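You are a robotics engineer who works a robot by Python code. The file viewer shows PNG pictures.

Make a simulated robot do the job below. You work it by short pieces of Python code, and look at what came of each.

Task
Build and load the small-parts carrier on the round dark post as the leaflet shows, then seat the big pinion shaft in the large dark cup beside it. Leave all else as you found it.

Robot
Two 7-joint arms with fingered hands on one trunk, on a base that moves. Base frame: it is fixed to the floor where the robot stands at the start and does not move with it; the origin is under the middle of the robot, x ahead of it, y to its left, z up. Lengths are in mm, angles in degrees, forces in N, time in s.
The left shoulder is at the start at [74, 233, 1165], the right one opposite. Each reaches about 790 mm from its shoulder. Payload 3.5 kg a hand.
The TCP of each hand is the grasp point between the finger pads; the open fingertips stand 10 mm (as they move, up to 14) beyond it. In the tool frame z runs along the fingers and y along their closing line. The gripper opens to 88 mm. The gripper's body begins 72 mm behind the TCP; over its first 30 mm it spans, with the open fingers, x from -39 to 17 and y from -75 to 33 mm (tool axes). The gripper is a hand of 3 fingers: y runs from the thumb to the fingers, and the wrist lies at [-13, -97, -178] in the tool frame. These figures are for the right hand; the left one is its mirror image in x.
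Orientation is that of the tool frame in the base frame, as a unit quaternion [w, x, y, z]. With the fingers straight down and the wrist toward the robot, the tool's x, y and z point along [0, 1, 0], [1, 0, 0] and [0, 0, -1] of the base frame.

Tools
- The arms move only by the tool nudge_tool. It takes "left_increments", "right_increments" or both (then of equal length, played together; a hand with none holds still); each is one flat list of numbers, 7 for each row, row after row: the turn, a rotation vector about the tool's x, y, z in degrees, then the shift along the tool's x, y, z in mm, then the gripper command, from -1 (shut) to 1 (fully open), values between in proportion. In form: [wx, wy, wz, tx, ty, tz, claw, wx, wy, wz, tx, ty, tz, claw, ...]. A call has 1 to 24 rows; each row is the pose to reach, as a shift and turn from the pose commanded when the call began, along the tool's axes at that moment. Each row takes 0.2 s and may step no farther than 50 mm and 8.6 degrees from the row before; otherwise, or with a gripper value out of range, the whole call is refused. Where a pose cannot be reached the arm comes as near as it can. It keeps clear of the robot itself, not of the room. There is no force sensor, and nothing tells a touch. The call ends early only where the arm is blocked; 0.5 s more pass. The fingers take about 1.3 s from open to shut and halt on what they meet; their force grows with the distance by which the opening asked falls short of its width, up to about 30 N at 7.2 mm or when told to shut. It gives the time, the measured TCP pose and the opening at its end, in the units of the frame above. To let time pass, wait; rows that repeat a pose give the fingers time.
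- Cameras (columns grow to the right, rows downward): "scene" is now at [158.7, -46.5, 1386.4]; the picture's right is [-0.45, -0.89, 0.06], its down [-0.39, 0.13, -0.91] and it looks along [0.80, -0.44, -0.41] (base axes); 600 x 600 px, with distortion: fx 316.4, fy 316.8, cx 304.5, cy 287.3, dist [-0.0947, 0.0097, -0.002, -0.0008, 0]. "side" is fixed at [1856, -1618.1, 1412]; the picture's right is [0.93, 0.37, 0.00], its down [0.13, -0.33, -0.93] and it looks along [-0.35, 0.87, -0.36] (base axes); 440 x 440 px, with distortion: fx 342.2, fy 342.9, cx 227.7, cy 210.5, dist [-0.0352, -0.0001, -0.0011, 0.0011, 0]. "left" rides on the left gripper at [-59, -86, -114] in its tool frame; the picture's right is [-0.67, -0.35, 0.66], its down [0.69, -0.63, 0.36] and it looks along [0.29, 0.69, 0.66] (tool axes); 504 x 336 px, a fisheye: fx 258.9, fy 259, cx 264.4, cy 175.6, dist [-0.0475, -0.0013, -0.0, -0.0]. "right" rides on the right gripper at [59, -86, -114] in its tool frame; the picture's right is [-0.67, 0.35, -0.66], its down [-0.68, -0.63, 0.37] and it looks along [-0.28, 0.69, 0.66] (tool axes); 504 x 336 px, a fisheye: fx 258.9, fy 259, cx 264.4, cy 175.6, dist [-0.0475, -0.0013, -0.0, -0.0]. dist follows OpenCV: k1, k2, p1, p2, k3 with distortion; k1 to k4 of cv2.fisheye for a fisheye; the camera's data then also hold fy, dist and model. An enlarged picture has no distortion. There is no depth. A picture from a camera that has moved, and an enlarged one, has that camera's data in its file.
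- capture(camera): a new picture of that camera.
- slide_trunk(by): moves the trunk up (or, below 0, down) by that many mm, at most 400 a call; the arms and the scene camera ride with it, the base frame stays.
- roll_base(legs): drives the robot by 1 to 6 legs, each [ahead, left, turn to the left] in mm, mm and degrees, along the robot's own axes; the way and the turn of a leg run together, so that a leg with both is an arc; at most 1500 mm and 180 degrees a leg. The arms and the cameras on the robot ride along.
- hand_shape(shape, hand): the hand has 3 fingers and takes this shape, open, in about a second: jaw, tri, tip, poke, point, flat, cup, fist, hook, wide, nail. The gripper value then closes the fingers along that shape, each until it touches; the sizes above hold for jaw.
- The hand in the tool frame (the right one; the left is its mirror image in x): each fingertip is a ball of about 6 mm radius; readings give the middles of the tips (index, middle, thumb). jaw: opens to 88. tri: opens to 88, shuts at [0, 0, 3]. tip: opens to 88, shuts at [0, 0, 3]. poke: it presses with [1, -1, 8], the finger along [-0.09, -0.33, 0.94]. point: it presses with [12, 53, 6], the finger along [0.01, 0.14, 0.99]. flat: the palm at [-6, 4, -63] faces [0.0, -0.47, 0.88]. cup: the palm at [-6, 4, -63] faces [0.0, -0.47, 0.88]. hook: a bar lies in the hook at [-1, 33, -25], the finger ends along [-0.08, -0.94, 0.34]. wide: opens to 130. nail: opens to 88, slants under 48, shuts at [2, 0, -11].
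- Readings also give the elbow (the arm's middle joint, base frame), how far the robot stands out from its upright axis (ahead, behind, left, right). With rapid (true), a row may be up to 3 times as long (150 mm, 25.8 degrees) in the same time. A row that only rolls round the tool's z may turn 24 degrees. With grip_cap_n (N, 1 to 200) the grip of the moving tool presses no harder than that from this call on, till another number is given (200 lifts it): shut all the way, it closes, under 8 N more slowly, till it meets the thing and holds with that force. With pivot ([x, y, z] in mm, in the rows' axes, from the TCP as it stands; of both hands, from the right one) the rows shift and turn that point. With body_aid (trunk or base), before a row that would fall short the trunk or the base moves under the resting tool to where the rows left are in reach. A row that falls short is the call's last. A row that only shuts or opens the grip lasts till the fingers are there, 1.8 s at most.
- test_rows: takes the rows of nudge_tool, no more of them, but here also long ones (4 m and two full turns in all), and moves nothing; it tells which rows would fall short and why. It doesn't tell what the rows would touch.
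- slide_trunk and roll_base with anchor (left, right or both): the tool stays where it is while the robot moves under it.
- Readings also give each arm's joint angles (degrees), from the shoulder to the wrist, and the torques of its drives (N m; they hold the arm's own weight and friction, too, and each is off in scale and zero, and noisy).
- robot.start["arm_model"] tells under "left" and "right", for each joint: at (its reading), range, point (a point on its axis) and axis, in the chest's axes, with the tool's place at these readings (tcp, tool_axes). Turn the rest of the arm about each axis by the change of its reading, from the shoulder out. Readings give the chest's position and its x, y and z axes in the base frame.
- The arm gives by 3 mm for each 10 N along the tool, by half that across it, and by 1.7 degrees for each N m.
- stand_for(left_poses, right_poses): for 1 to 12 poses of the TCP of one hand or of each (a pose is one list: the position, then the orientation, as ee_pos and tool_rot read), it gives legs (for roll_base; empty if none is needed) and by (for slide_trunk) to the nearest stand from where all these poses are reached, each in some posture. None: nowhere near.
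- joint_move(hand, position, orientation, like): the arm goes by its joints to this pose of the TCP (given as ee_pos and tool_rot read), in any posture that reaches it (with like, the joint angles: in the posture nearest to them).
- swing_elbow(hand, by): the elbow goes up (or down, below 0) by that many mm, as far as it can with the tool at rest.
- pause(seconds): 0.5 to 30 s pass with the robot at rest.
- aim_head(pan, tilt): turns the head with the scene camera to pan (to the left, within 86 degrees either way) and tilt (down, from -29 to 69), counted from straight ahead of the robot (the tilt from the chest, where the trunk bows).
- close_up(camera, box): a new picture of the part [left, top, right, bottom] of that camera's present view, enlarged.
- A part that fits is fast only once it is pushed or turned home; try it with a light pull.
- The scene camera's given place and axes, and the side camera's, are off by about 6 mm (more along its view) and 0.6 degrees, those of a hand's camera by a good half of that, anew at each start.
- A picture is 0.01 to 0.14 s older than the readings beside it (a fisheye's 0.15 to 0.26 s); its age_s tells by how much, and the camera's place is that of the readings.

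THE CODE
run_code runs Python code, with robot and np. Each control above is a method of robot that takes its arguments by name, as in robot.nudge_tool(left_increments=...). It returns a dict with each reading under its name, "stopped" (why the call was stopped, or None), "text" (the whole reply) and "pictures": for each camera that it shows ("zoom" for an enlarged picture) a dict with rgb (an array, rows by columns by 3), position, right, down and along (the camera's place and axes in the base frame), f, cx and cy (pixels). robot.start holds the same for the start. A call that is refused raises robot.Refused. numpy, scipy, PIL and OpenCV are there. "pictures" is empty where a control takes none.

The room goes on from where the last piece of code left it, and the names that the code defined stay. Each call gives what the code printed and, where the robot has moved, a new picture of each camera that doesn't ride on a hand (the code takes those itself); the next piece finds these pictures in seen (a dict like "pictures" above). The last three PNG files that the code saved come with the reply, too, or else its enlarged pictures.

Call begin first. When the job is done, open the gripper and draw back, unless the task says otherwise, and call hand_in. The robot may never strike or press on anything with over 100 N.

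Request:
begin()

```text
The code runs in /workdir/runs/start0.
t: 0.0
left_ee_pos: [493.1, 98.3, 1133.1]
left_tool_rot: [0.0, 0.707, 0.707, 0.001]
left_finger_gap: 87.4
left_shape: jaw
left_fingertips: [[-4.8, 49.0, 1.7], [9.3, 50.8, 2.6], [-0.1, -50.7, 1.0]]
left_joint angles: [106.0, 59.6, -64.9, 113.3, 111.8, -110.4, 112.7]
left_joint torques: [14.49, 3.82, 3.64, -0.5, -0.44, -0.17, 0.13]
left_elbow: [313.6, 381.9, 1259.5]
right_ee_pos: [437.1, -351.1, 1171.6]
right_tool_rot: [-0.001, 0.707, 0.707, -0.001]
right_finger_gap: 87.7
right_shape: jaw
right_fingertips: [[4.1, 49.2, 1.7], [-8.8, 49.9, 2.8], [1.1, -50.0, 0.9]]
right_joint angles: [21.2, 125.9, 5.5, 114.0, 129.8, -69.9, 52.9]
right_joint torques: [5.73, 7.77, 4.68, -2.4, -0.24, 0.29, 0.08]
right_elbow: [75.2, -478.6, 1322.7]
trunk travel left (down, up): [-225.0, 230.0]
robot x, y, heading: [-2.1, -2.9, -0.1]
stands out: [557.0, 265.0, 446.0, 560.0]
chest position: [15.7, -0.9, 1147.3]
chest axes: [[0.9898, 0.0001, -0.1424], [0.0, 1.0, 0.0008], [0.1424, -0.0008, 0.9898]]
head pan, tilt: [-27.3, 16.8]
at 0 s; pictures: scene, side
```

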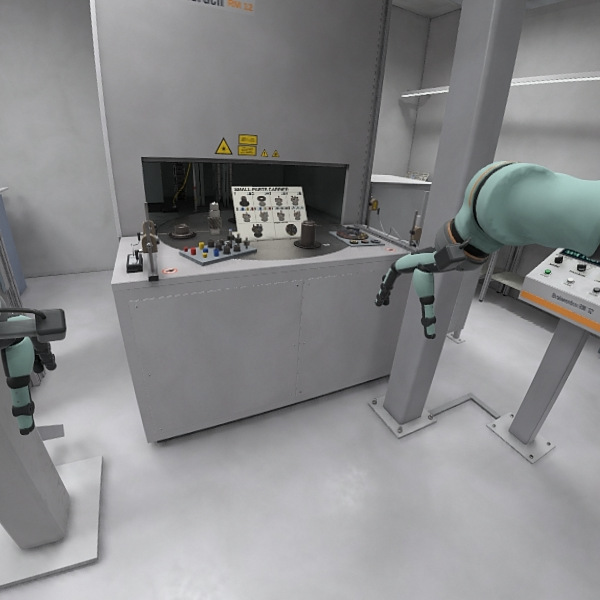

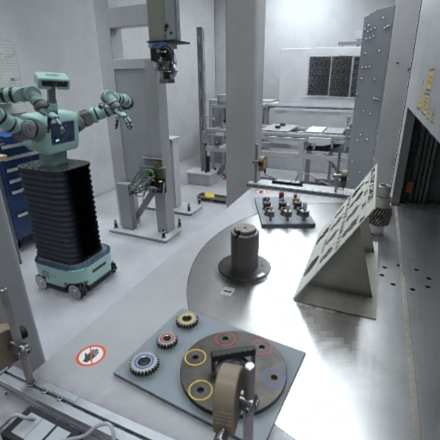

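```python
print(robot.start.keys())
print(robot.start["arm_model"])
r=robot.close_up(camera="scene", box=[220,175,320,275])
r=robot.close_up(camera="scene", box=[130,180,270,290])
r=robot.close_up(camera="side", box=[100,280,320,440])
```

```text
dict_keys(['stopped', 'text', 't', 'left_ee_pos', 'left_tool_rot', 'left_finger_gap', 'left_shape', 'left_fingertips', 'left_joint angles', 'left_joint torques', 'left_elbow', 'right_ee_pos', 'right_tool_rot', 'right_finger_gap', 'right_shape', 'right_fingertips', 'right_joint angles', 'right_joint torques', 'right_elbow', 'trunk travel left (down, up)', 'robot x, y, heading', 'stands out', 'chest position', 'chest axes', 'head pan, tilt', 'pictures', 'arm_model'])
{'left': {'at': [106.03, 59.63, -64.94, 113.35, 111.85, -110.37, 112.71], 'range': [[-66.0, 170.0], [-23.0, 147.0], [-147.0, 147.0], [2.0, 144.0], [-164.0, 164.0], [-164.0, 164.0], [-172.0, 172.0]], 'point': [[36.8, 173.9, 0.7], [55.9, 233.8, 25.0], [119.9, 286.6, 60.8], [282.7, 386.5, 154.4], [320.7, 303.7, 184.4], [349.9, 114.3, 217.2], [389.0, 114.2, 178.5]], 'axis': [[0.0007, -0.9556, -0.2948], [-0.2787, -0.2833, 0.9177], [-0.7082, -0.5847, -0.3956], [0.5271, -0.0653, -0.8473], [-0.1504, 0.9741, -0.1687], [-0.9173, 0.3344, -0.2162], [-0.7107, 0.001, 0.7035]], 'slides': [False, False, False, False, False, False, False], 'tcp': [471.4, 101.4, 55.2], 'tool_axes': [[0.0003, 1.0, -0.0011], [0.9896, -0.0001, 0.1442], [0.1442, -0.0011, -0.9896]]}, 'right': {'at': [21.21, 125.93, 5.47, 113.97, 129.81, -69.91, 52.91], 'range': [[-66.0, 170.0], [-23.0, 147.0], [-147.0, 147.0], [2.0, 144.0], [-164.0, 164.0], [-164.0, 164.0], [-172.0, 172.0]], 'point': [[36.8, -172.1, 1.0], [44.0, -239.1, 2.4], [33.3, -312.8, 53.5], [34.3, -480.1, 185.0], [120.8, -456.0, 218.7], [289.0, -363.0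, 248.1], [328.1, -363.0, 209.4]], 'axis': [[-0.0009, -0.9551, 0.2963], [-0.9313, -0.1071, -0.348], [-0.1178, -0.8157, 0.5663], [-0.4318, 0.5556, 0.7105], [0.865, 0.4783, 0.1516], [0.8421, -0.5211, 0.1389], [0.7102, 0.0002, -0.704]], 'slides': [False, False, False, False, False, False, False], 'tcp': [410.4, -350.3, 86.0], 'tool_axes': [[-0.0011, 1.0, -0.0009], [0.9897, 0.0013, 0.1435], [0.1435, -0.0007, -0.9897]]}}
at 0 s; pictures: 002_zoom.png, 003_zoom.png, 004_zoom.png
```

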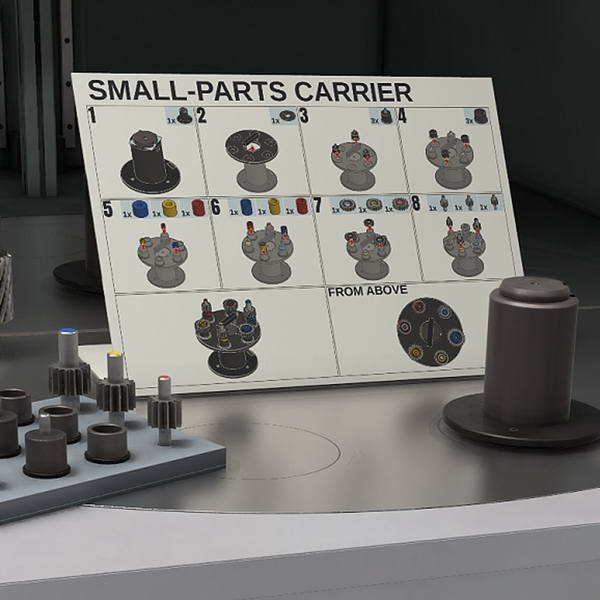

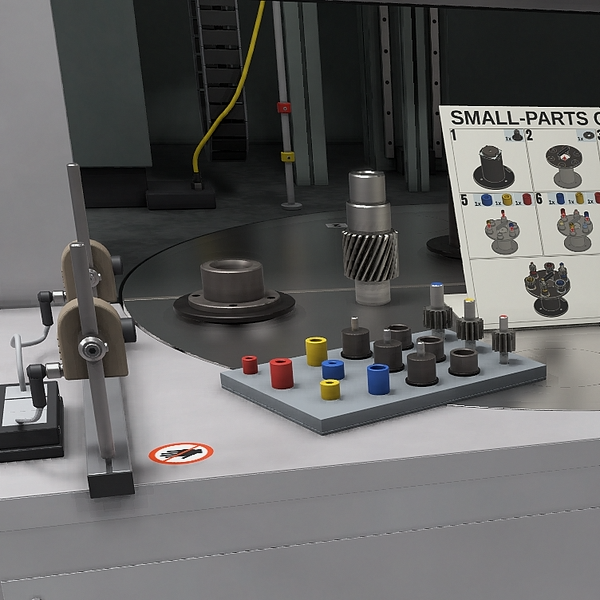

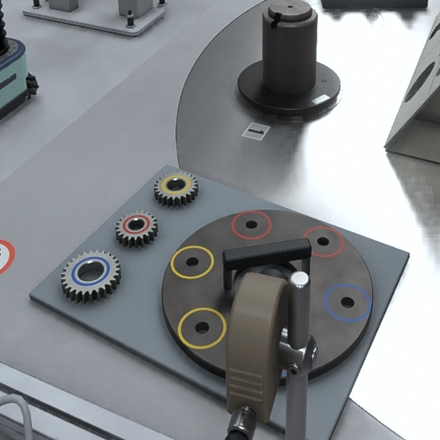

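```python
import cv2
from PIL import Image
from scipy.spatial.transform import Rotation as Rot
print({k:(v if k!='rgb' else v.shape) for k,v in robot.start['pictures']['scene'].items()})
print({k:(v if k!='rgb' else v.shape) for k,v in robot.start['pictures']['side'].items()})
r=robot.close_up(camera="scene", box=[300,190,420,290])
print({k:(v if k!='rgb' else v.shape) for k,v in r['pictures']['zoom'].items()})
r=robot.close_up(camera="side", box=[200,170,330,300])
r=robot.close_up(camera="side", box=[340,160,440,300])
```

```text
{'position': array([ 158.7,  -46.5, 1386.4]), 'right': array([-0.4538, -0.8887,  0.0646]), 'down': array([-0.3905,  0.1332, -0.9109]), 'along': array([ 0.801 , -0.4386, -0.4075]), 'f': 316.4, 'cx': 304.5, 'cy': 287.3, 'fy': 316.8, 'dist': array([-0.0947,  0.0097, -0.002 , -0.0008,  0.    ]), 'model': 'radial', 'age_s': 0.034, 'rgb': (600, 600, 3)}
{'position': array([ 1856. , -1618.1,  1412. ]), 'right': array([0.929 , 0.3702, 0.    ]), 'down': array([ 0.1319, -0.331 , -0.9344]), 'along': array([-0.3459,  0.868 , -0.3563]), 'f': 342.2, 'cx': 227.7, 'cy': 210.5, 'fy': 342.9, 'dist': array([-0.0352, -0.0001, -0.0011,  0.0011,  0.    ]), 'model': 'radial', 'age_s': 0.057, 'rgb': (440, 440, 3)}
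{'position': array([ 158.7,  -46.5, 1386.4]), 'right': array([-0.4538, -0.8887,  0.0646]), 'down': array([-0.3905,  0.1332, -0.9109]), 'along': array([ 0.801 , -0.4386, -0.4075]), 'f': 1549.0, 'cx': 22.2, 'cy': 535.6, 'age_s': 0.034, 'rgb': (600, 600, 3)}
at 0 s; pictures: 005_zoom.png, 006_zoom.png, 007_zoom.png
```

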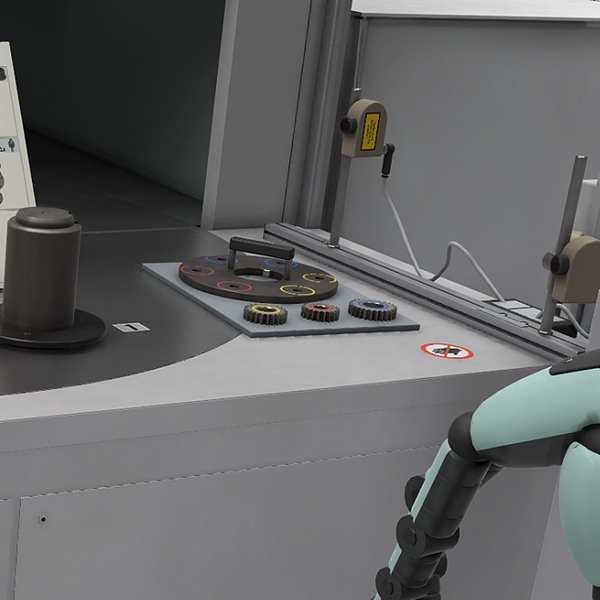

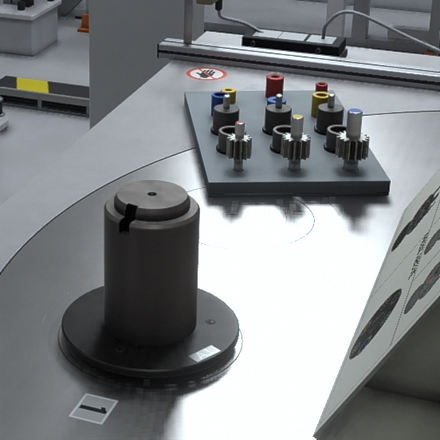

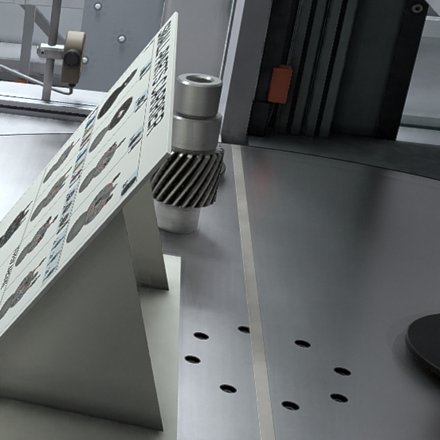

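```python
def ray(p,u,v):
    f=p['f']; fy=p.get('fy',f)
    m=p.get('model')
    K=np.array([[f,0,p['cx']],[0,fy,p['cy']],[0,0,1.]])
    pt=np.array([[[u,v]]],float)
    if m is None or 'dist' not in p:
        x,y=(u-p['cx'])/f,(v-p['cy'])/fy
    elif m=='radial':
        x,y=cv2.undistortPointsIter(pt,K,np.array(p['dist'],float),None,None,(3,100,1e-9))[0,0]
    else:
        x,y=cv2.fisheye.undistortPoints(pt,K,np.array(p['dist'],float)[:4].reshape(4,1))[0,0]
    d=x*np.array(p['right'])+y*np.array(p['down'])+np.array(p['along'])
    return np.array(p['position'],float), d/np.linalg.norm(d)
def proj(p,X):
    X=np.atleast_2d(np.array(X,float))-np.array(p['position'])
    Xc=np.stack([X@np.array(p['right']),X@np.array(p['down']),X@np.array(p['along'])],1)
    f=p['f']; fy=p.get('fy',f); m=p.get('model')
    K=np.array([[f,0,p['cx']],[0,fy,p['cy']],[0,0,1.]])
    if m is None or 'dist' not in p:
        return np.stack([f*Xc[:,0]/Xc[:,2]+p['cx'],fy*Xc[:,1]/Xc[:,2]+p['cy']],1)
    if m=='radial':
        return cv2.projectPoints(Xc,np.zeros(3),np.zeros(3),K,np.array(p['dist'],float))[0][:,0]
    return cv2.fisheye.projectPoints(Xc[None],np.zeros(3),np.zeros(3),K,np.array(p['dist'],float)[:4].reshape(4,1))[0][0]
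def onz(p,u,v,z):
    o,d=ray(p,u,v); return o+d*(z-o[2])/d[2]
def tri(*obs):
    A=np.zeros((3,3));b=np.zeros(3);R=[]
    for p,u,v in obs:
        o,d=ray(p,u,v);M=np.eye(3)-np.outer(d,d);A+=M;b+=M@o;R.append((o,M))
    X=np.linalg.solve(A,b)
    return X,[round(float(np.linalg.norm(M@(X-o))),1) for o,M in R]
np.set_printoptions(precision=1,suppress=True,linewidth=150)
def zoom(cam,box):
    return robot.close_up(camera=cam,box=[int(round(x)) for x in box])['pictures']['zoom']
z5=zoom("scene",[300,190,420,290]); z6=zoom("side",[200,170,330,300]); z4=zoom("side",[100,280,320,440]); z3=zoom("scene",[130,180,270,290]); z7=zoom("side",[340,160,440,300])
print('post top',tri((z5,43,212),(z6,152,194)))
print('label1',tri((z5,131,327),(z6,93,409)))
print('yellow gear',tri((z5,265,310),(z4,176,185)))
print('red gear',tri((z5,320,308),(z4,136,226)))
print('blue gear',tri((z5,373,305),(z4,90,271)))
print('blue pin',tri((z3,437,285),(z6,355,113)))
print('red pin',tri((z3,503,317),(z6,239,124)))
print('red tall',tri((z3,282,361),(z6,275,75)))
print('shaft top',tri((z3,367,174),(z7,199,79)))
print('sticker',tri((z3,181,454),(z6,206,74)))
```

```text
post top (array([1585.4, -821.5, 1038.5]), [4.9, 4.9])
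label1 (array([1578.3, -936.5,  907.1]), [6.7, 6.7])
yellow gear (array([ 1542.5, -1088.6,   924.9]), [7.2, 7.2])
red gear (array([ 1533.7, -1159.2,   923.9]), [7.2, 7.2])
blue gear (array([ 1524.5, -1227.6,   924.7]), [7.7, 7.7])
blue pin (array([1684.5, -439.9,  992.1]), [5.5, 5.5])
red pin (array([1569.7, -485.3,  980.1]), [5.1, 5.1])
red tall (array([1550.3, -235.8,  956.1]), [7.4, 7.4])
shaft top (array([1935.6, -416.9, 1081.3]), [6.3, 6.3])
sticker (array([1426.5, -119.4,  909.1]), [6.4, 6.4])
at 0 s; pictures: 010_zoom.png, 011_zoom.png, 012_zoom.png
```

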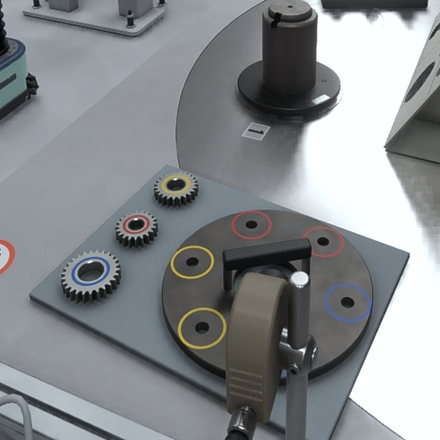

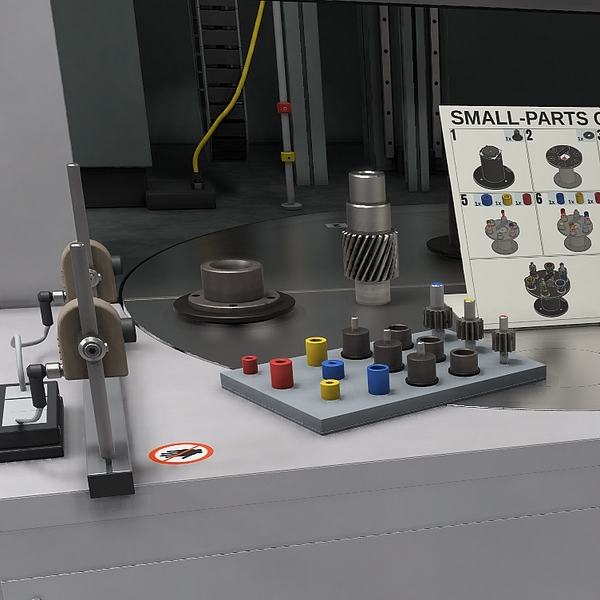

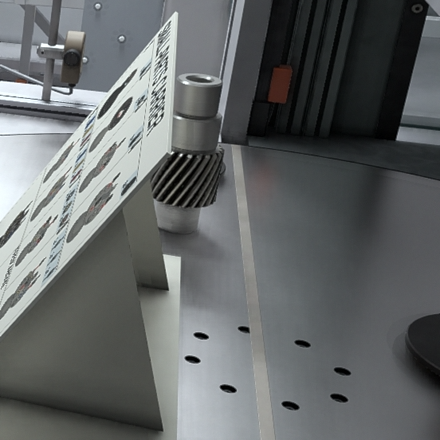

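```python
S=robot.start['pictures']['scene']
for n,(u,v,z) in dict(tl=(111,284,905),tr=(410,253,905),bl=(148,442,30),br=(390,375,30),col1=(368,403,0),col2=(399,437,0),col3=(437,420,0),ped1=(487,428,0),ped2=(530,462,0),ped3=(556,448,0),l1=(102,456,0),l2=(97,560,0),l3=(0,586,0),cup=(181,230,930),cable=(470,397,0),cable2=(432,413,0)).items():
    print(n,onz(S,u,v,z))
r=robot.aim_head(pan=25,tilt=25)
a=r['pictures'].keys(); print(a)
Image.fromarray(robot.capture(camera='scene')['pictures']['scene']['rgb']).save('a.png')
r=robot.aim_head(pan=-70,tilt=25)
Image.fromarray(robot.capture(camera='scene')['pictures']['scene']['rgb']).save('b.png')
r=robot.aim_head(pan=-20,tilt=40)
```

```text
tl [1355.7   88.5  905. ]
tr [ 1320.5 -1313.7   905. ]
bl [1404.8   90.4   30. ]
br [ 1347.3 -1400.7    30. ]
col1 [ 1222.1 -1125.3     0. ]
col2 [  939.9 -1124.9     0. ]
col3 [  932.7 -1416.8     0. ]
ped1 [  748.5 -1644.1     0. ]
ped2 [  478.4 -1651.3     0. ]
ped3 [  450.6 -1885.1     0. ]
l1 [1421.6  308.3    0. ]
l2 [930.9 319.7   0. ]
l3 [946.2 643.6   0. ]
cup [1965.  -236.1  930. ]
cable [  972.2 -1775.5     0. ]
cable2 [  986.6 -1431.9     0. ]
dict_keys([])
at 5 s; pictures: scene, side, a.png, b.png
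```

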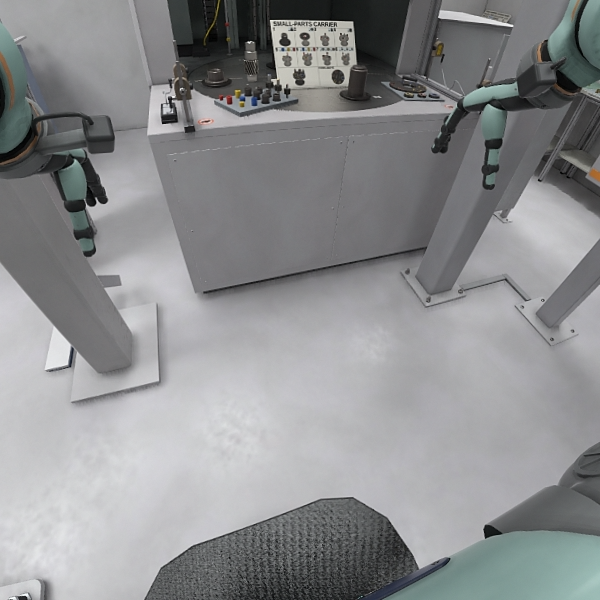

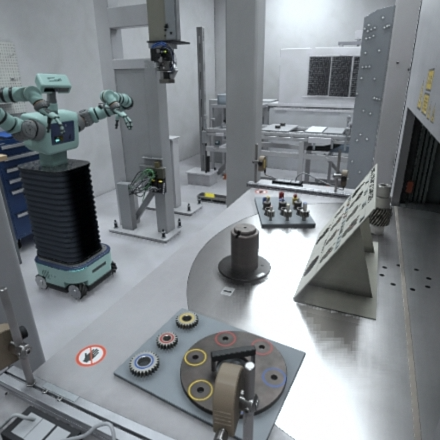

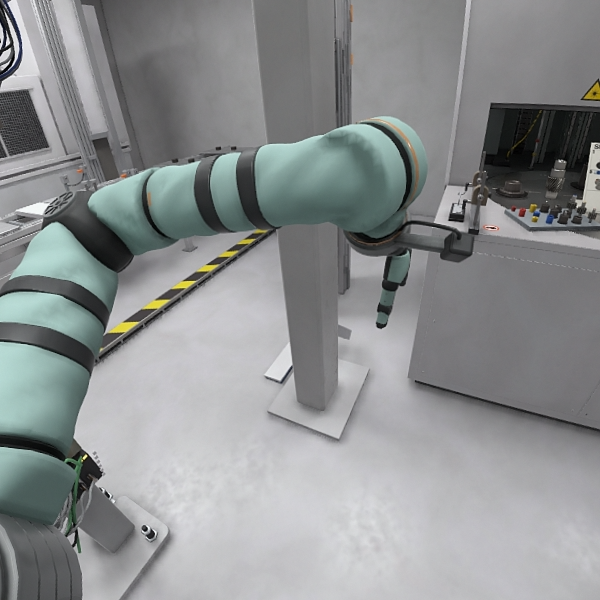

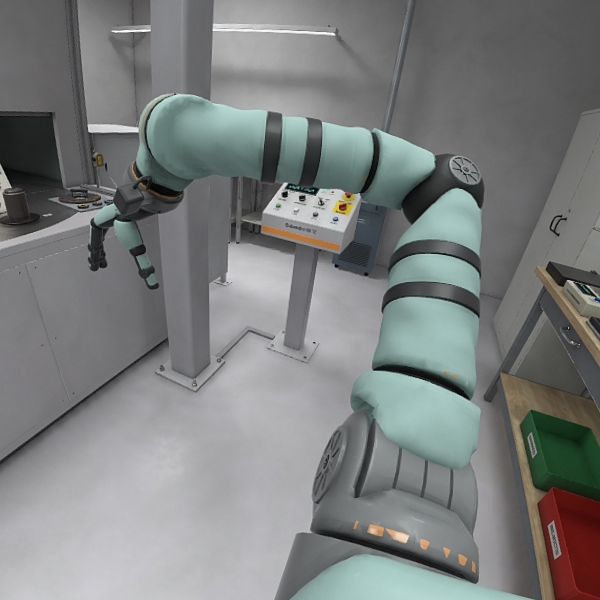

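```python
r=robot.roll_base(legs=[[850,-500,0]])
print(r['text'])
r=robot.aim_head(pan=-10,tilt=25)
```

```text
t: 10.3
left_ee_pos: [1356.5, -381.3, 1131.6]
left_tool_rot: [-0.001, 0.703, 0.711, -0.001]
left_finger_gap: 87.4
left_shape: jaw
left_fingertips: [[-4.8, 49.0, 1.7], [9.3, 50.8, 2.6], [-0.1, -50.7, 1.0]]
left_joint angles: [106.2, 59.8, -65.0, 113.6, 112.1, -110.4, 112.9]
left_joint torques: [15.15, 3.09, 3.5, -0.18, -0.47, -0.11, 0.17]
left_elbow: [1177.7, -94.1, 1264.3]
right_ee_pos: [1306.9, -833.0, 1171.0]
right_tool_rot: [-0.002, 0.703, 0.711, -0.001]
right_finger_gap: 87.8
right_shape: jaw
right_fingertips: [[4.1, 49.2, 1.7], [-8.8, 49.9, 2.8], [1.1, -50.0, 0.9]]
right_joint angles: [21.7, 125.9, 5.3, 114.2, 130.0, -70.2, 53.1]
right_joint torques: [5.96, 7.54, 4.31, -2.43, -0.28, 0.25, 0.07]
right_elbow: [944.5, -968.4, 1326.3]
trunk travel left (down, up): [-225.0, 230.0]
robot x, y, heading: [863.3, -488.1, 0.7]
stands out: [557.0, 245.0, 446.0, 561.0]
chest position: [880.2, -488.7, 1147.3]
chest axes: [[0.9895, 0.0111, -0.1442], [-0.011, 0.9999, 0.0014], [0.1442, 0.0002, 0.9896]]
head pan, tilt: [-20.0, 40.0]
at 11 s; pictures: scene, side
```

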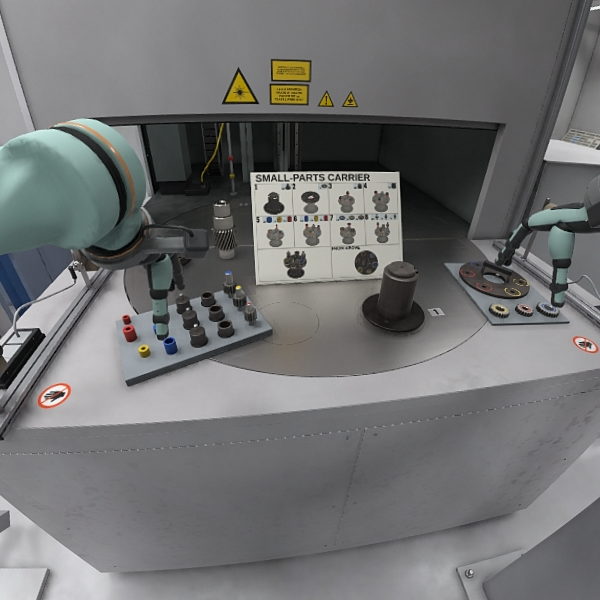

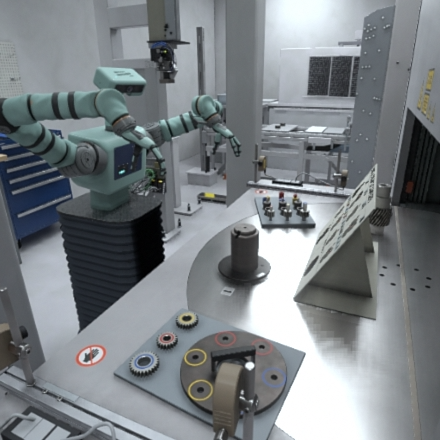

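```python
a=zoom('scene',[248,172,330,254]); b=zoom('scene',[322,172,404,254]); c=zoom('scene',[250,170,410,290])
```

```text
at 11 s; pictures: 022_zoom.png, 023_zoom.png, 024_zoom.png
```

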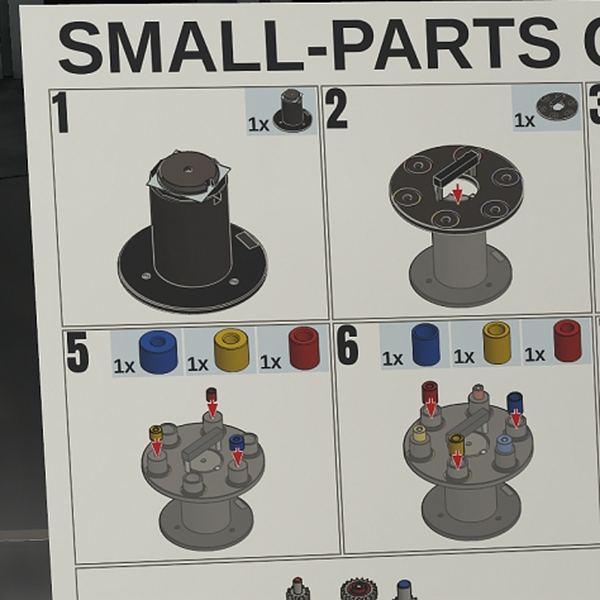

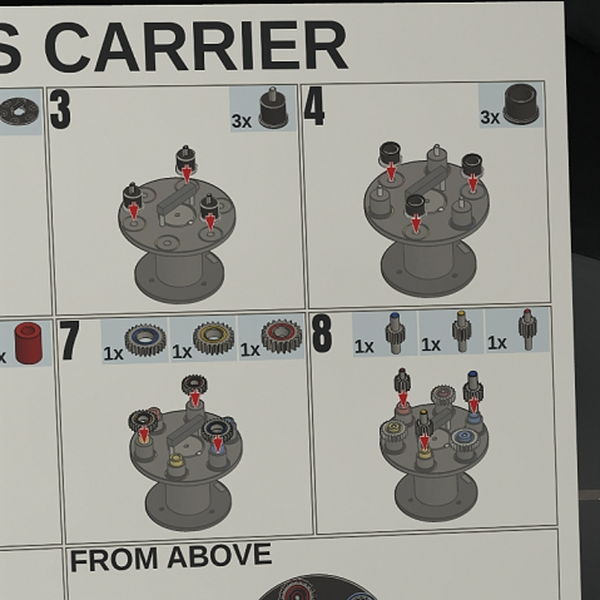

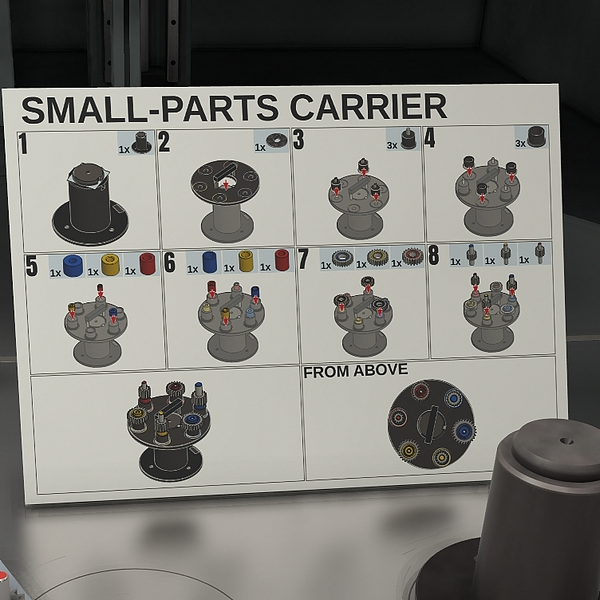

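```python
a=zoom('scene',[275,242,325,284]); b=zoom('scene',[345,242,390,284]); c=zoom('scene',[450,240,570,330])
```

```text
at 11 s; pictures: 025_zoom.png, 026_zoom.png, 027_zoom.png
```

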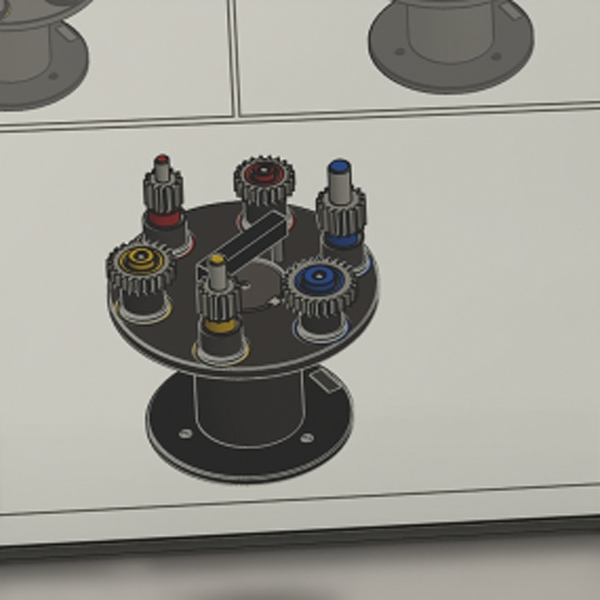

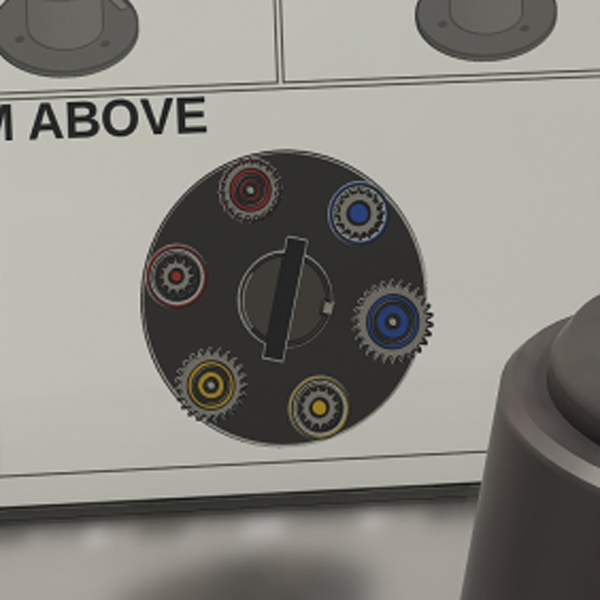

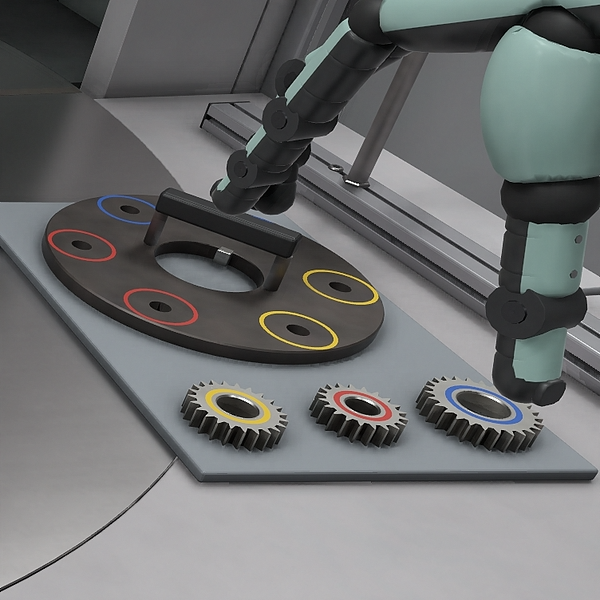

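```python
zp=zoom('scene',[350,245,450,345]); zt=zoom('scene',[170,260,280,370]); zs=zoom('scene',[170,180,270,280])
```

```text
at 11 s; pictures: 028_zoom.png, 029_zoom.png, 030_zoom.png
```

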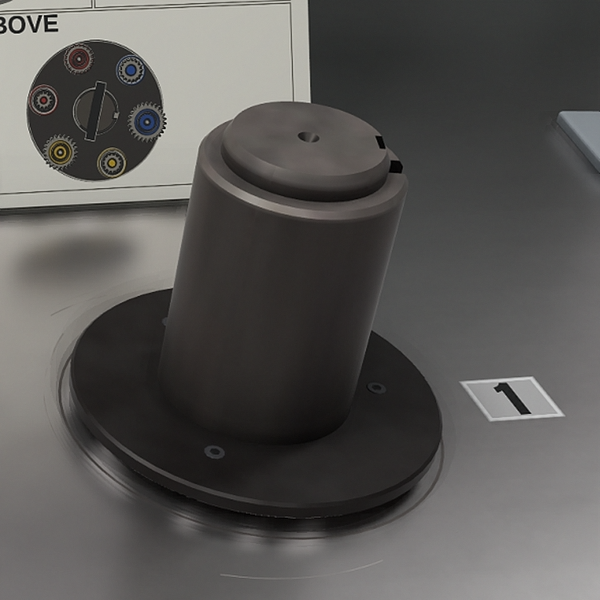

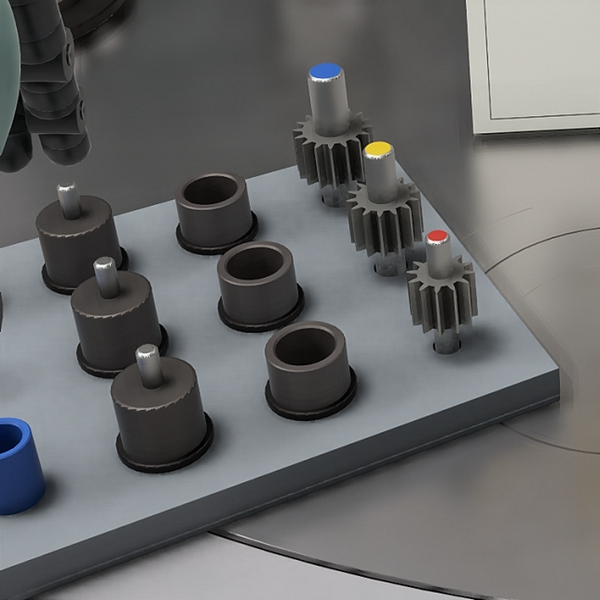

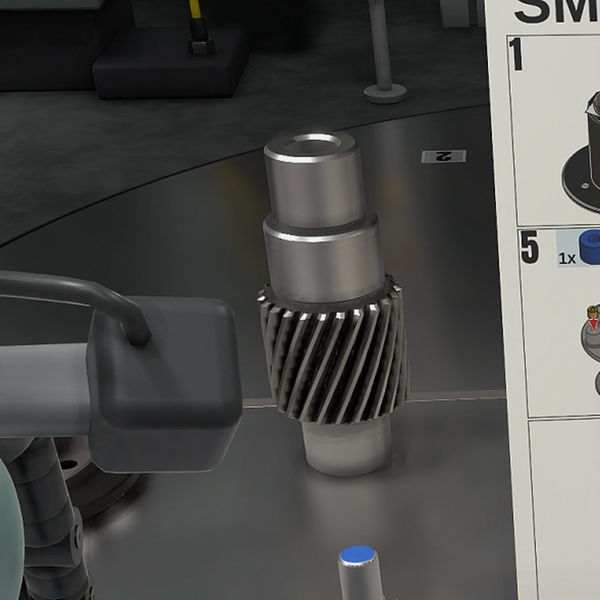

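```python
import time
S1=seen['scene'] if 'scene' in seen else None
S1=robot.capture(camera='scene')['pictures']['scene']
SD=robot.start['pictures']['side']
print('opening TL',tri((S,141,157),(S1,141,123)))
print('opening TR',tri((S,349,164),(S1,500,123)))
print('leaf TL',tri((S,231.5,186),(S1,250.5,172)))
print('leaf TR',tri((S,302,187),(S1,399,172)))
print('leaf BR',onz(S1,402,278,905),'BL',onz(S1,256,285,905))
print('edge',onz(S1,10,438,905),onz(S1,300,408,905),onz(S1,595,370,905))
r=robot.slide_trunk(by=200)
print(r['text'])
r=robot.aim_head(pan=-60,tilt=45)
Image.fromarray(robot.capture(camera='scene')['pictures']['scene']['rgb']).save('a.png')
S2=robot.capture(camera='scene')['pictures']['scene']
r=robot.aim_head(pan=-10,tilt=45)
```

```text
opening TL (array([2456.3,  -82.4, 1266.9]), [19.4, 19.4])
opening TR (array([ 2192. , -1457.6,  1295.1]), [3.1, 3.1])
leaf TL (array([1881.6, -503.2, 1173.9]), [0.5, 0.5])
leaf TR (array([1875.9, -917.5, 1170.7]), [4.7, 4.7])
leaf BR [1743.8 -914.7  905. ] BL [1758.1 -498.4  905. ]
edge [1346.3  -81.1  905. ] [1357.8 -559.2  905. ] [ 1334.4 -1189.8   905. ]
t: 14.5
left_ee_pos: [1355.0, -381.4, 1332.0]
left_tool_rot: [-0.004, 0.704, 0.711, -0.001]
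left_finger_gap: 87.4
left_shape: jaw
left_fingertips: [[-4.8, 49.0, 1.7], [9.3, 50.8, 2.6], [-0.1, -50.7, 1.0]]
left_joint angles: [105.3, 56.3, -78.1, 104.0, 107.1, -95.1, 101.5]
left_joint torques: [15.72, 3.83, 3.88, -0.32, -0.38, -0.13, 0.18]
left_elbow: [1129.8, -109.0, 1492.6]
right_ee_pos: [1304.7, -835.1, 1371.4]
right_tool_rot: [-0.001, 0.703, 0.711, -0.001]
right_finger_gap: 87.8
right_shape: jaw
right_fingertips: [[4.1, 49.2, 1.7], [-8.8, 49.9, 2.8], [1.1, -50.0, 0.9]]
right_joint angles: [-9.9, 136.3, 17.8, 104.7, 134.1, -56.2, 42.2]
right_joint torques: [7.48, 5.79, 4.34, -2.95, -0.09, 0.27, 0.12]
right_elbow: [930.2, -931.8, 1567.0]
trunk travel left (down, up): [-425.0, 30.0]
robot x, y, heading: [862.9, -487.9, 0.7]
stands out: [557.0, 245.0, 434.0, 520.0]
chest position: [837.1, -488.5, 1351.0]
chest axes: [[0.9999, 0.011, -0.0051], [-0.011, 0.9999, 0.0008], [0.0051, -0.0008, 1.0]]
head pan, tilt: [-9.9, 25.1]
at 18 s; pictures: scene, side, a.png
```

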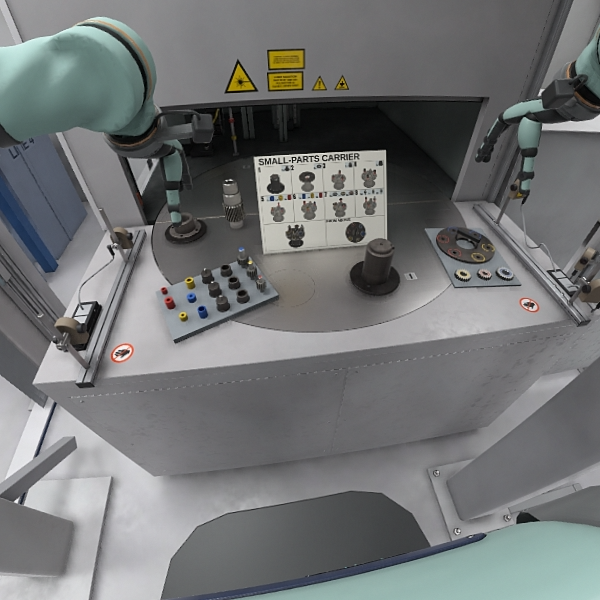

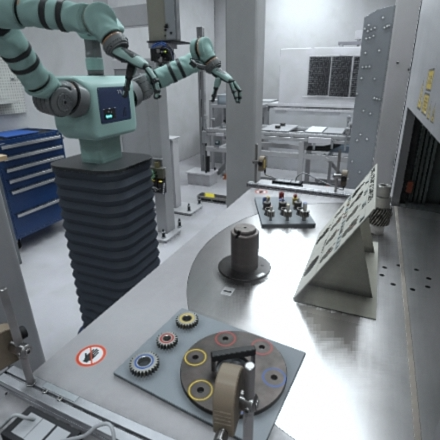

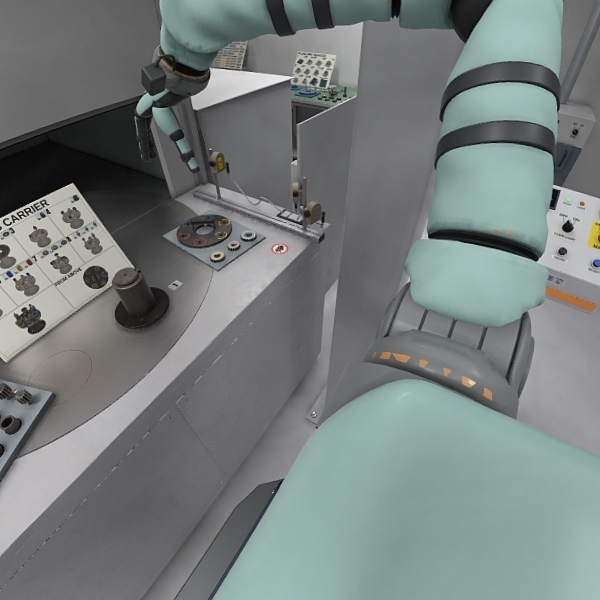

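```python
S3=seen['scene']
print(S3['position'],S3['along'])
print('col base',onz(S3,447,483,12),onz(S3,459,518,12),'plate',onz(S3,428,467,12),onz(S3,452,541,12))
print('col in S', onz(S,383,405,12),onz(S,401,425,12),onz(S,421,417,12))
print('edge',onz(S3,33,383,905),onz(S3,300,355,905),onz(S3,590,323,905))
print('table floor',onz(S3,158,476,40),onz(S3,490,425,40))
print('body front',tri((S3,352,491),(SD,152,155)), onz(S3,352,491,1080),onz(S3,197,525,1080))
print('wall foot', onz(S3,146,226,905), onz(S3,452,202,905))
print('post',tri((S3,379,246),(S1,402,268)))
zz=zoom('scene',[160,170,290,300])
zz2=zoom('scene',[420,200,540,320])
zz3=zoom('scene',[150,235,290,355])
```

```text
[ 942.2 -501.5 1560.7] [ 0.7 -0.1 -0.7]
col base [ 1145.4 -1177.5    12. ] [ 1003.8 -1170.5    12. ] plate [ 1227.9 -1119.5    12. ] [  931.7 -1106.     12. ]
col in S [ 1160.6 -1190.     12. ] [  992.9 -1183.6    12. ] [  986.2 -1334.5    12. ]
edge [1368.8   86.9  905. ] [1358.2 -559.   905. ] [ 1308.8 -1384.8   905. ]
table floor [1376.3   81.5   40. ] [ 1339.3 -1492.5    40. ]
body front (array([1055.6, -540. , 1139.5]), [52.9, 52.9]) [1021.7 -579.5 1080. ] [1012.3 -374.1 1080. ]
wall foot [1995.9  -76.2  905. ] [ 1973.2 -1289.6   905. ]
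post (array([1558.1, -801.7, 1051.4]), [0.9, 0.9])
at 18 s; pictures: 038_zoom.png, 039_zoom.png, 040_zoom.png
```

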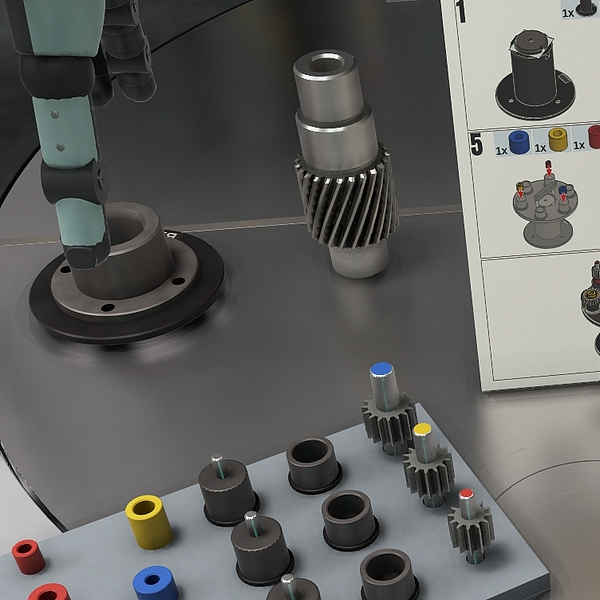

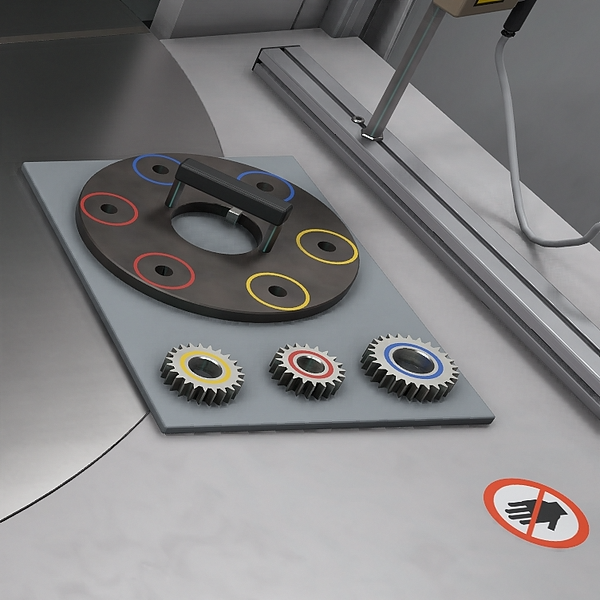

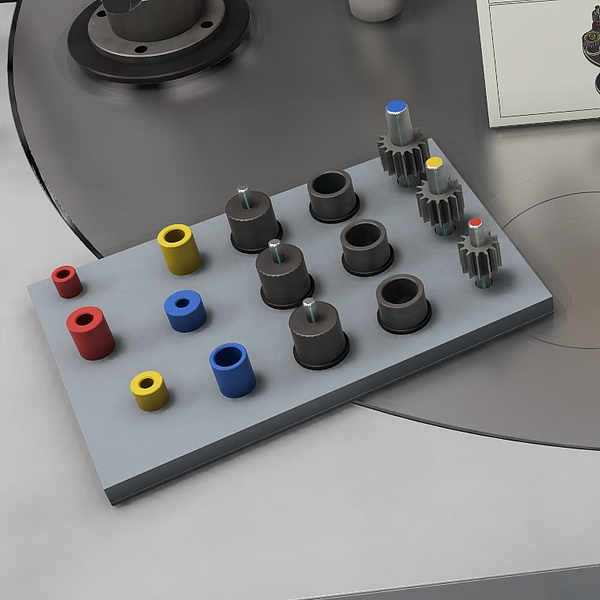

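```python
RD=np.array([[0,1,0],[1,0,0],[0,0,-1.]])
def Rz(a): return Rot.from_euler('z',a,degrees=True).as_matrix()
def Rx(a): return Rot.from_euler('x',a,degrees=True).as_matrix()
def Ry(a): return Rot.from_euler('y',a,degrees=True).as_matrix()
def down(yaw): return Rz(yaw)@RD
def q2R(q): return Rot.from_quat([q[1],q[2],q[3],q[0]]).as_matrix()
def R2q(R):
    x,y,z,w=Rot.from_matrix(R).as_quat(); return [float(w),float(x),float(y),float(z)]
ST={'r':r}; GR={'left':1.0,'right':1.0}
def upd(r):
    if 'left_ee_pos' in r: ST['r']=r
    if r.get('stopped'): print('STOPPED:',r['stopped'])
    return r
def pose(h):
    r=ST['r']; return np.array(r[h+'_ee_pos'],float), q2R(r[h+'_tool_rot'])
def g_of(gap): return float(np.clip(gap/44.-1,-1,1))
def mkrows(h,pos,R=None,grip=None,step=40,astep=7,hold=0):
    p0,R0=pose(h)
    if R is None: R=R0
    if pos is None: pos=p0
    d=R0.T@(np.array(pos,float)-p0); w=Rot.from_matrix(R0.T@R).as_rotvec(degrees=True)
    n=int(max(1,np.ceil(np.linalg.norm(d)/step),np.ceil(np.linalg.norm(w)/astep)))
    g=GR[h] if grip is None else grip
    rows=[[*(w*k/n),*(d*k/n),g] for k in range(1,n+1)]
    rows+= [rows[-1]]*hold
    return rows
def send(h,rows,**kw):
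    flat=[float(x) for row in rows for x in row]
    r=robot.nudge_tool(**{h+'_increments':flat},**kw); GR[h]=rows[-1][6]
    return upd(r)
def move(h,pos=None,R=None,grip=None,step=40,astep=7,hold=0,**kw):
    p0,R0=pose(h)
    if R is None: R=R0
    if pos is None: pos=p0
    while True:
        rows=mkrows(h,pos,R,grip,step,astep,hold)
        if len(rows)<=24: r=send(h,rows,**kw); break
        r=send(h,rows[:20],**kw)
        if r.get('stopped'): break
    p,Rn=pose(h)
    e=np.array(pos)-p; ea=np.degrees(Rot.from_matrix(R@Rn.T).as_rotvec())
    if np.linalg.norm(e)>3 or np.linalg.norm(ea)>1.5: print('move err',h,e,ea)
    return r
def test(h,pos,R):
    p0,R0=pose(h)
    d=R0.T@(np.array(pos,float)-p0); w=Rot.from_matrix(R0.T@R).as_rotvec(degrees=True)
    return robot.test_rows(**{h+'_increments':[float(x) for x in [*w,*d,GR[h]]]})
def show(h=None):
    r=ST['r']
    for k in ([h] if h else ['left','right']):
        p,R=pose(k)
        print(k,p,'yaw %.1f'%np.degrees(np.arctan2(R[1,1],R[0,1])),'z',np.round(R[:,2],3).tolist(),'gap',r[k+'_finger_gap'],'elbow',r[k+'_elbow'],'q',r[k+'_joint angles'])
    print('base',r['robot x, y, heading'],'out',r['stands out'],'chest',r['chest position'],'t',r['t'])
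upd(robot.pause(seconds=0.5))
move('right',[1360,-700,1330],down(0)); show()
print(ST['r']['right_ee_pos'],ST['r']['right_tool_rot'],ST['r']['pictures'].keys())
upd(robot.slide_trunk(by=-130)); show()
```

```text
move err right [ 1.6 -2.2 -1.6] [-0.2 -0.2 -0.2]
left [1355.8 -381.3 1332.9] yaw 0.5 z [-0.004, 0.001, -1.0] gap 87.4 elbow [1129.8, -109.0, 1492.6] q [105.4, 56.3, -78.0, 104.1, 107.3, -95.2, 101.5]
right [1358.4 -697.8 1331.6] yaw 0.2 z [-0.003, 0.003, -1.0] gap 87.7 elbow [1036.9, -892.5, 1537.3] q [-52.0, 146.6, 66.5, 98.8, 114.5, -66.6, 73.3]
base [862.9, -487.9, 0.7] out [558.0, 245.0, 435.0, 487.0] chest [836.7, -486.5, 1350.5] t 20.0
[1358.4, -697.8, 1331.6] [-0.002, 0.706, 0.708, 0.0] dict_keys([])
left [1354.1 -380.6 1204.7] yaw 0.5 z [-0.004, 0.001, -1.0] gap 87.4 elbow [1140.0, -108.6, 1375.3] q [112.8, 59.7, -81.0, 108.9, 109.2, -94.5, 104.4]
right [1357.8 -698.5 1203.7] yaw 0.2 z [-0.0, 0.003, -1.0] gap 87.7 elbow [1034.3, -888.1, 1432.3] q [-34.0, 146.3, 50.8, 104.6, 118.1, -59.7, 72.4]
base [862.9, -487.9, 0.7] out [556.0, 245.0, 441.0, 479.0] chest [856.5, -487.0, 1219.1] t 22.2
at 22 s; pictures: scene, side
```

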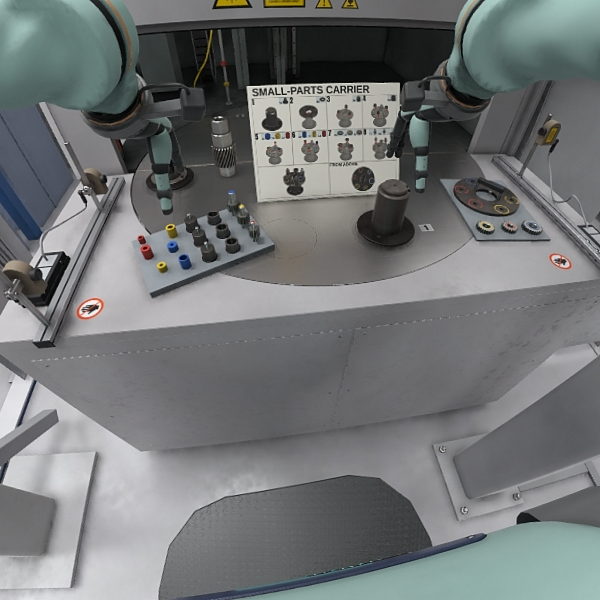

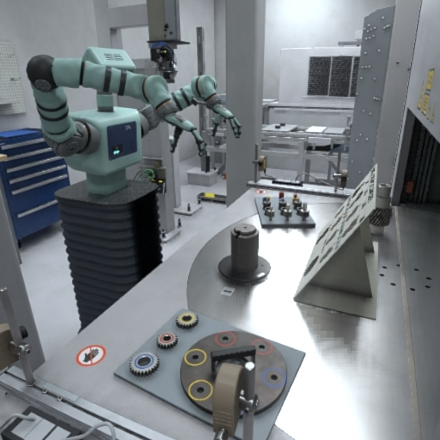

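```python
upd(robot.roll_base(legs=[[165,-150,-0.7]])); show()
print(ST['r']['text'])
```

```text
left [1532.1 -536.9 1203.2] yaw -0.3 z [-0.004, 0.001, -1.0] gap 87.4 elbow [1323.7, -258.7, 1374.7] q [112.7, 59.7, -80.9, 109.1, 108.8, -94.3, 104.7]
right [1529.7 -856.9 1200.2] yaw -0.8 z [-0.004, 0.004, -1.0] gap 87.7 elbow [1202.1, -1033.3, 1431.6] q [-34.0, 146.3, 50.8, 104.7, 118.0, -59.6, 72.5]
base [1038.2, -635.7, -0.1] out [558.0, 241.0, 440.0, 480.0] chest [1034.5, -635.1, 1219.3] t 24.5
t: 24.5
left_ee_pos: [1532.1, -536.9, 1203.2]
left_tool_rot: [-0.002, 0.709, 0.705, -0.001]
left_finger_gap: 87.4
left_shape: jaw
left_fingertips: [[-4.8, 49.0, 1.7], [9.3, 50.8, 2.6], [-0.1, -50.7, 1.0]]
left_joint angles: [112.7, 59.7, -80.9, 109.1, 108.8, -94.3, 104.7]
left_joint torques: [14.88, 3.99, 4.07, -0.21, -0.35, -0.13, 0.18]
left_elbow: [1323.7, -258.7, 1374.7]
right_ee_pos: [1529.7, -856.9, 1200.2]
right_tool_rot: [-0.003, 0.712, 0.702, 0.0]
right_finger_gap: 87.7
right_shape: jaw
right_fingertips: [[4.1, 49.2, 1.7], [-8.8, 49.9, 2.8], [1.1, -50.0, 0.9]]
right_joint angles: [-34.0, 146.3, 50.8, 104.7, 118.0, -59.6, 72.5]
right_joint torques: [9.84, 0.77, 4.18, -2.43, -0.34, 0.14, 0.12]
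right_elbow: [1202.1, -1033.3, 1431.6]
trunk travel left (down, up): [-295.0, 159.0]
robot x, y, heading: [1038.2, -635.7, -0.1]
stands out: [558.0, 241.0, 440.0, 480.0]
chest position: [1034.5, -635.1, 1219.3]
chest axes: [[0.9974, -0.0047, -0.0724], [0.0048, 1.0, 0.0012], [0.0724, -0.0015, 0.9974]]
head pan, tilt: [-10.0, 45.0]
at 25 s; pictures: scene, side
```

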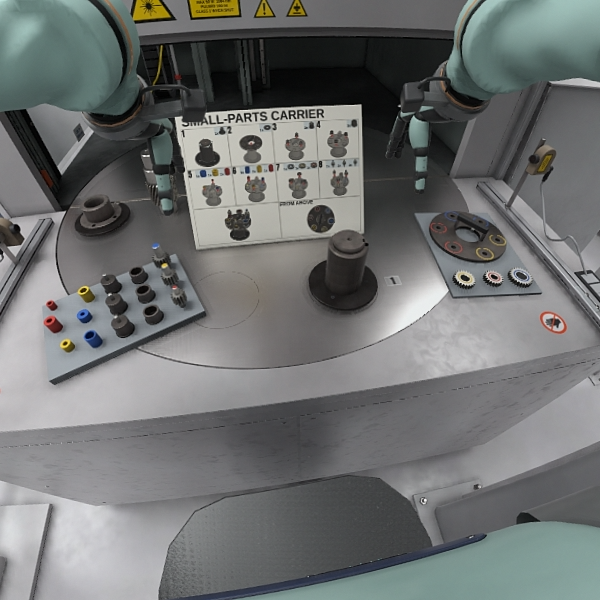

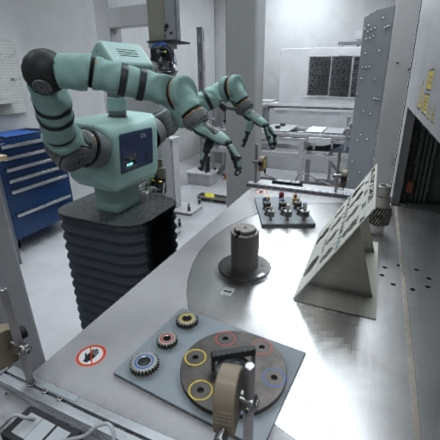

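```python
def cap(cam): return robot.capture(camera=cam)['pictures'][cam]
def save(p,name,scale=1):
    im=p['rgb'] if isinstance(p,dict) else p
    im=np.ascontiguousarray(im)
    if scale!=1: im=cv2.resize(im,None,fx=scale,fy=scale,interpolation=cv2.INTER_CUBIC)
    Image.fromarray(im).save(name)
L=cap('left'); R_=cap('right')
save(np.vstack([L['rgb'],R_['rgb']]),'a.png',1.5)
print({k:v for k,v in L.items() if k!='rgb'})
a=zoom('scene',[180,115,280,215]); b=zoom('scene',[268,110,368,210])
save(a,'b.png'); save(b,'c.png')
```

```text
{'position': array([1446.8, -596.1, 1317.6]), 'right': array([-0.4, -0.7, -0.7]), 'down': array([-0.6,  0.7, -0.4]), 'along': array([ 0.7,  0.3, -0.7]), 'f': 258.9, 'cx': 264.4, 'cy': 175.6, 'fy': 259.0, 'dist': array([-0., -0., -0., -0.]), 'model': 'fisheye', 'age_s': 0.161}
at 25 s; pictures: a.png, b.png, c.png
```

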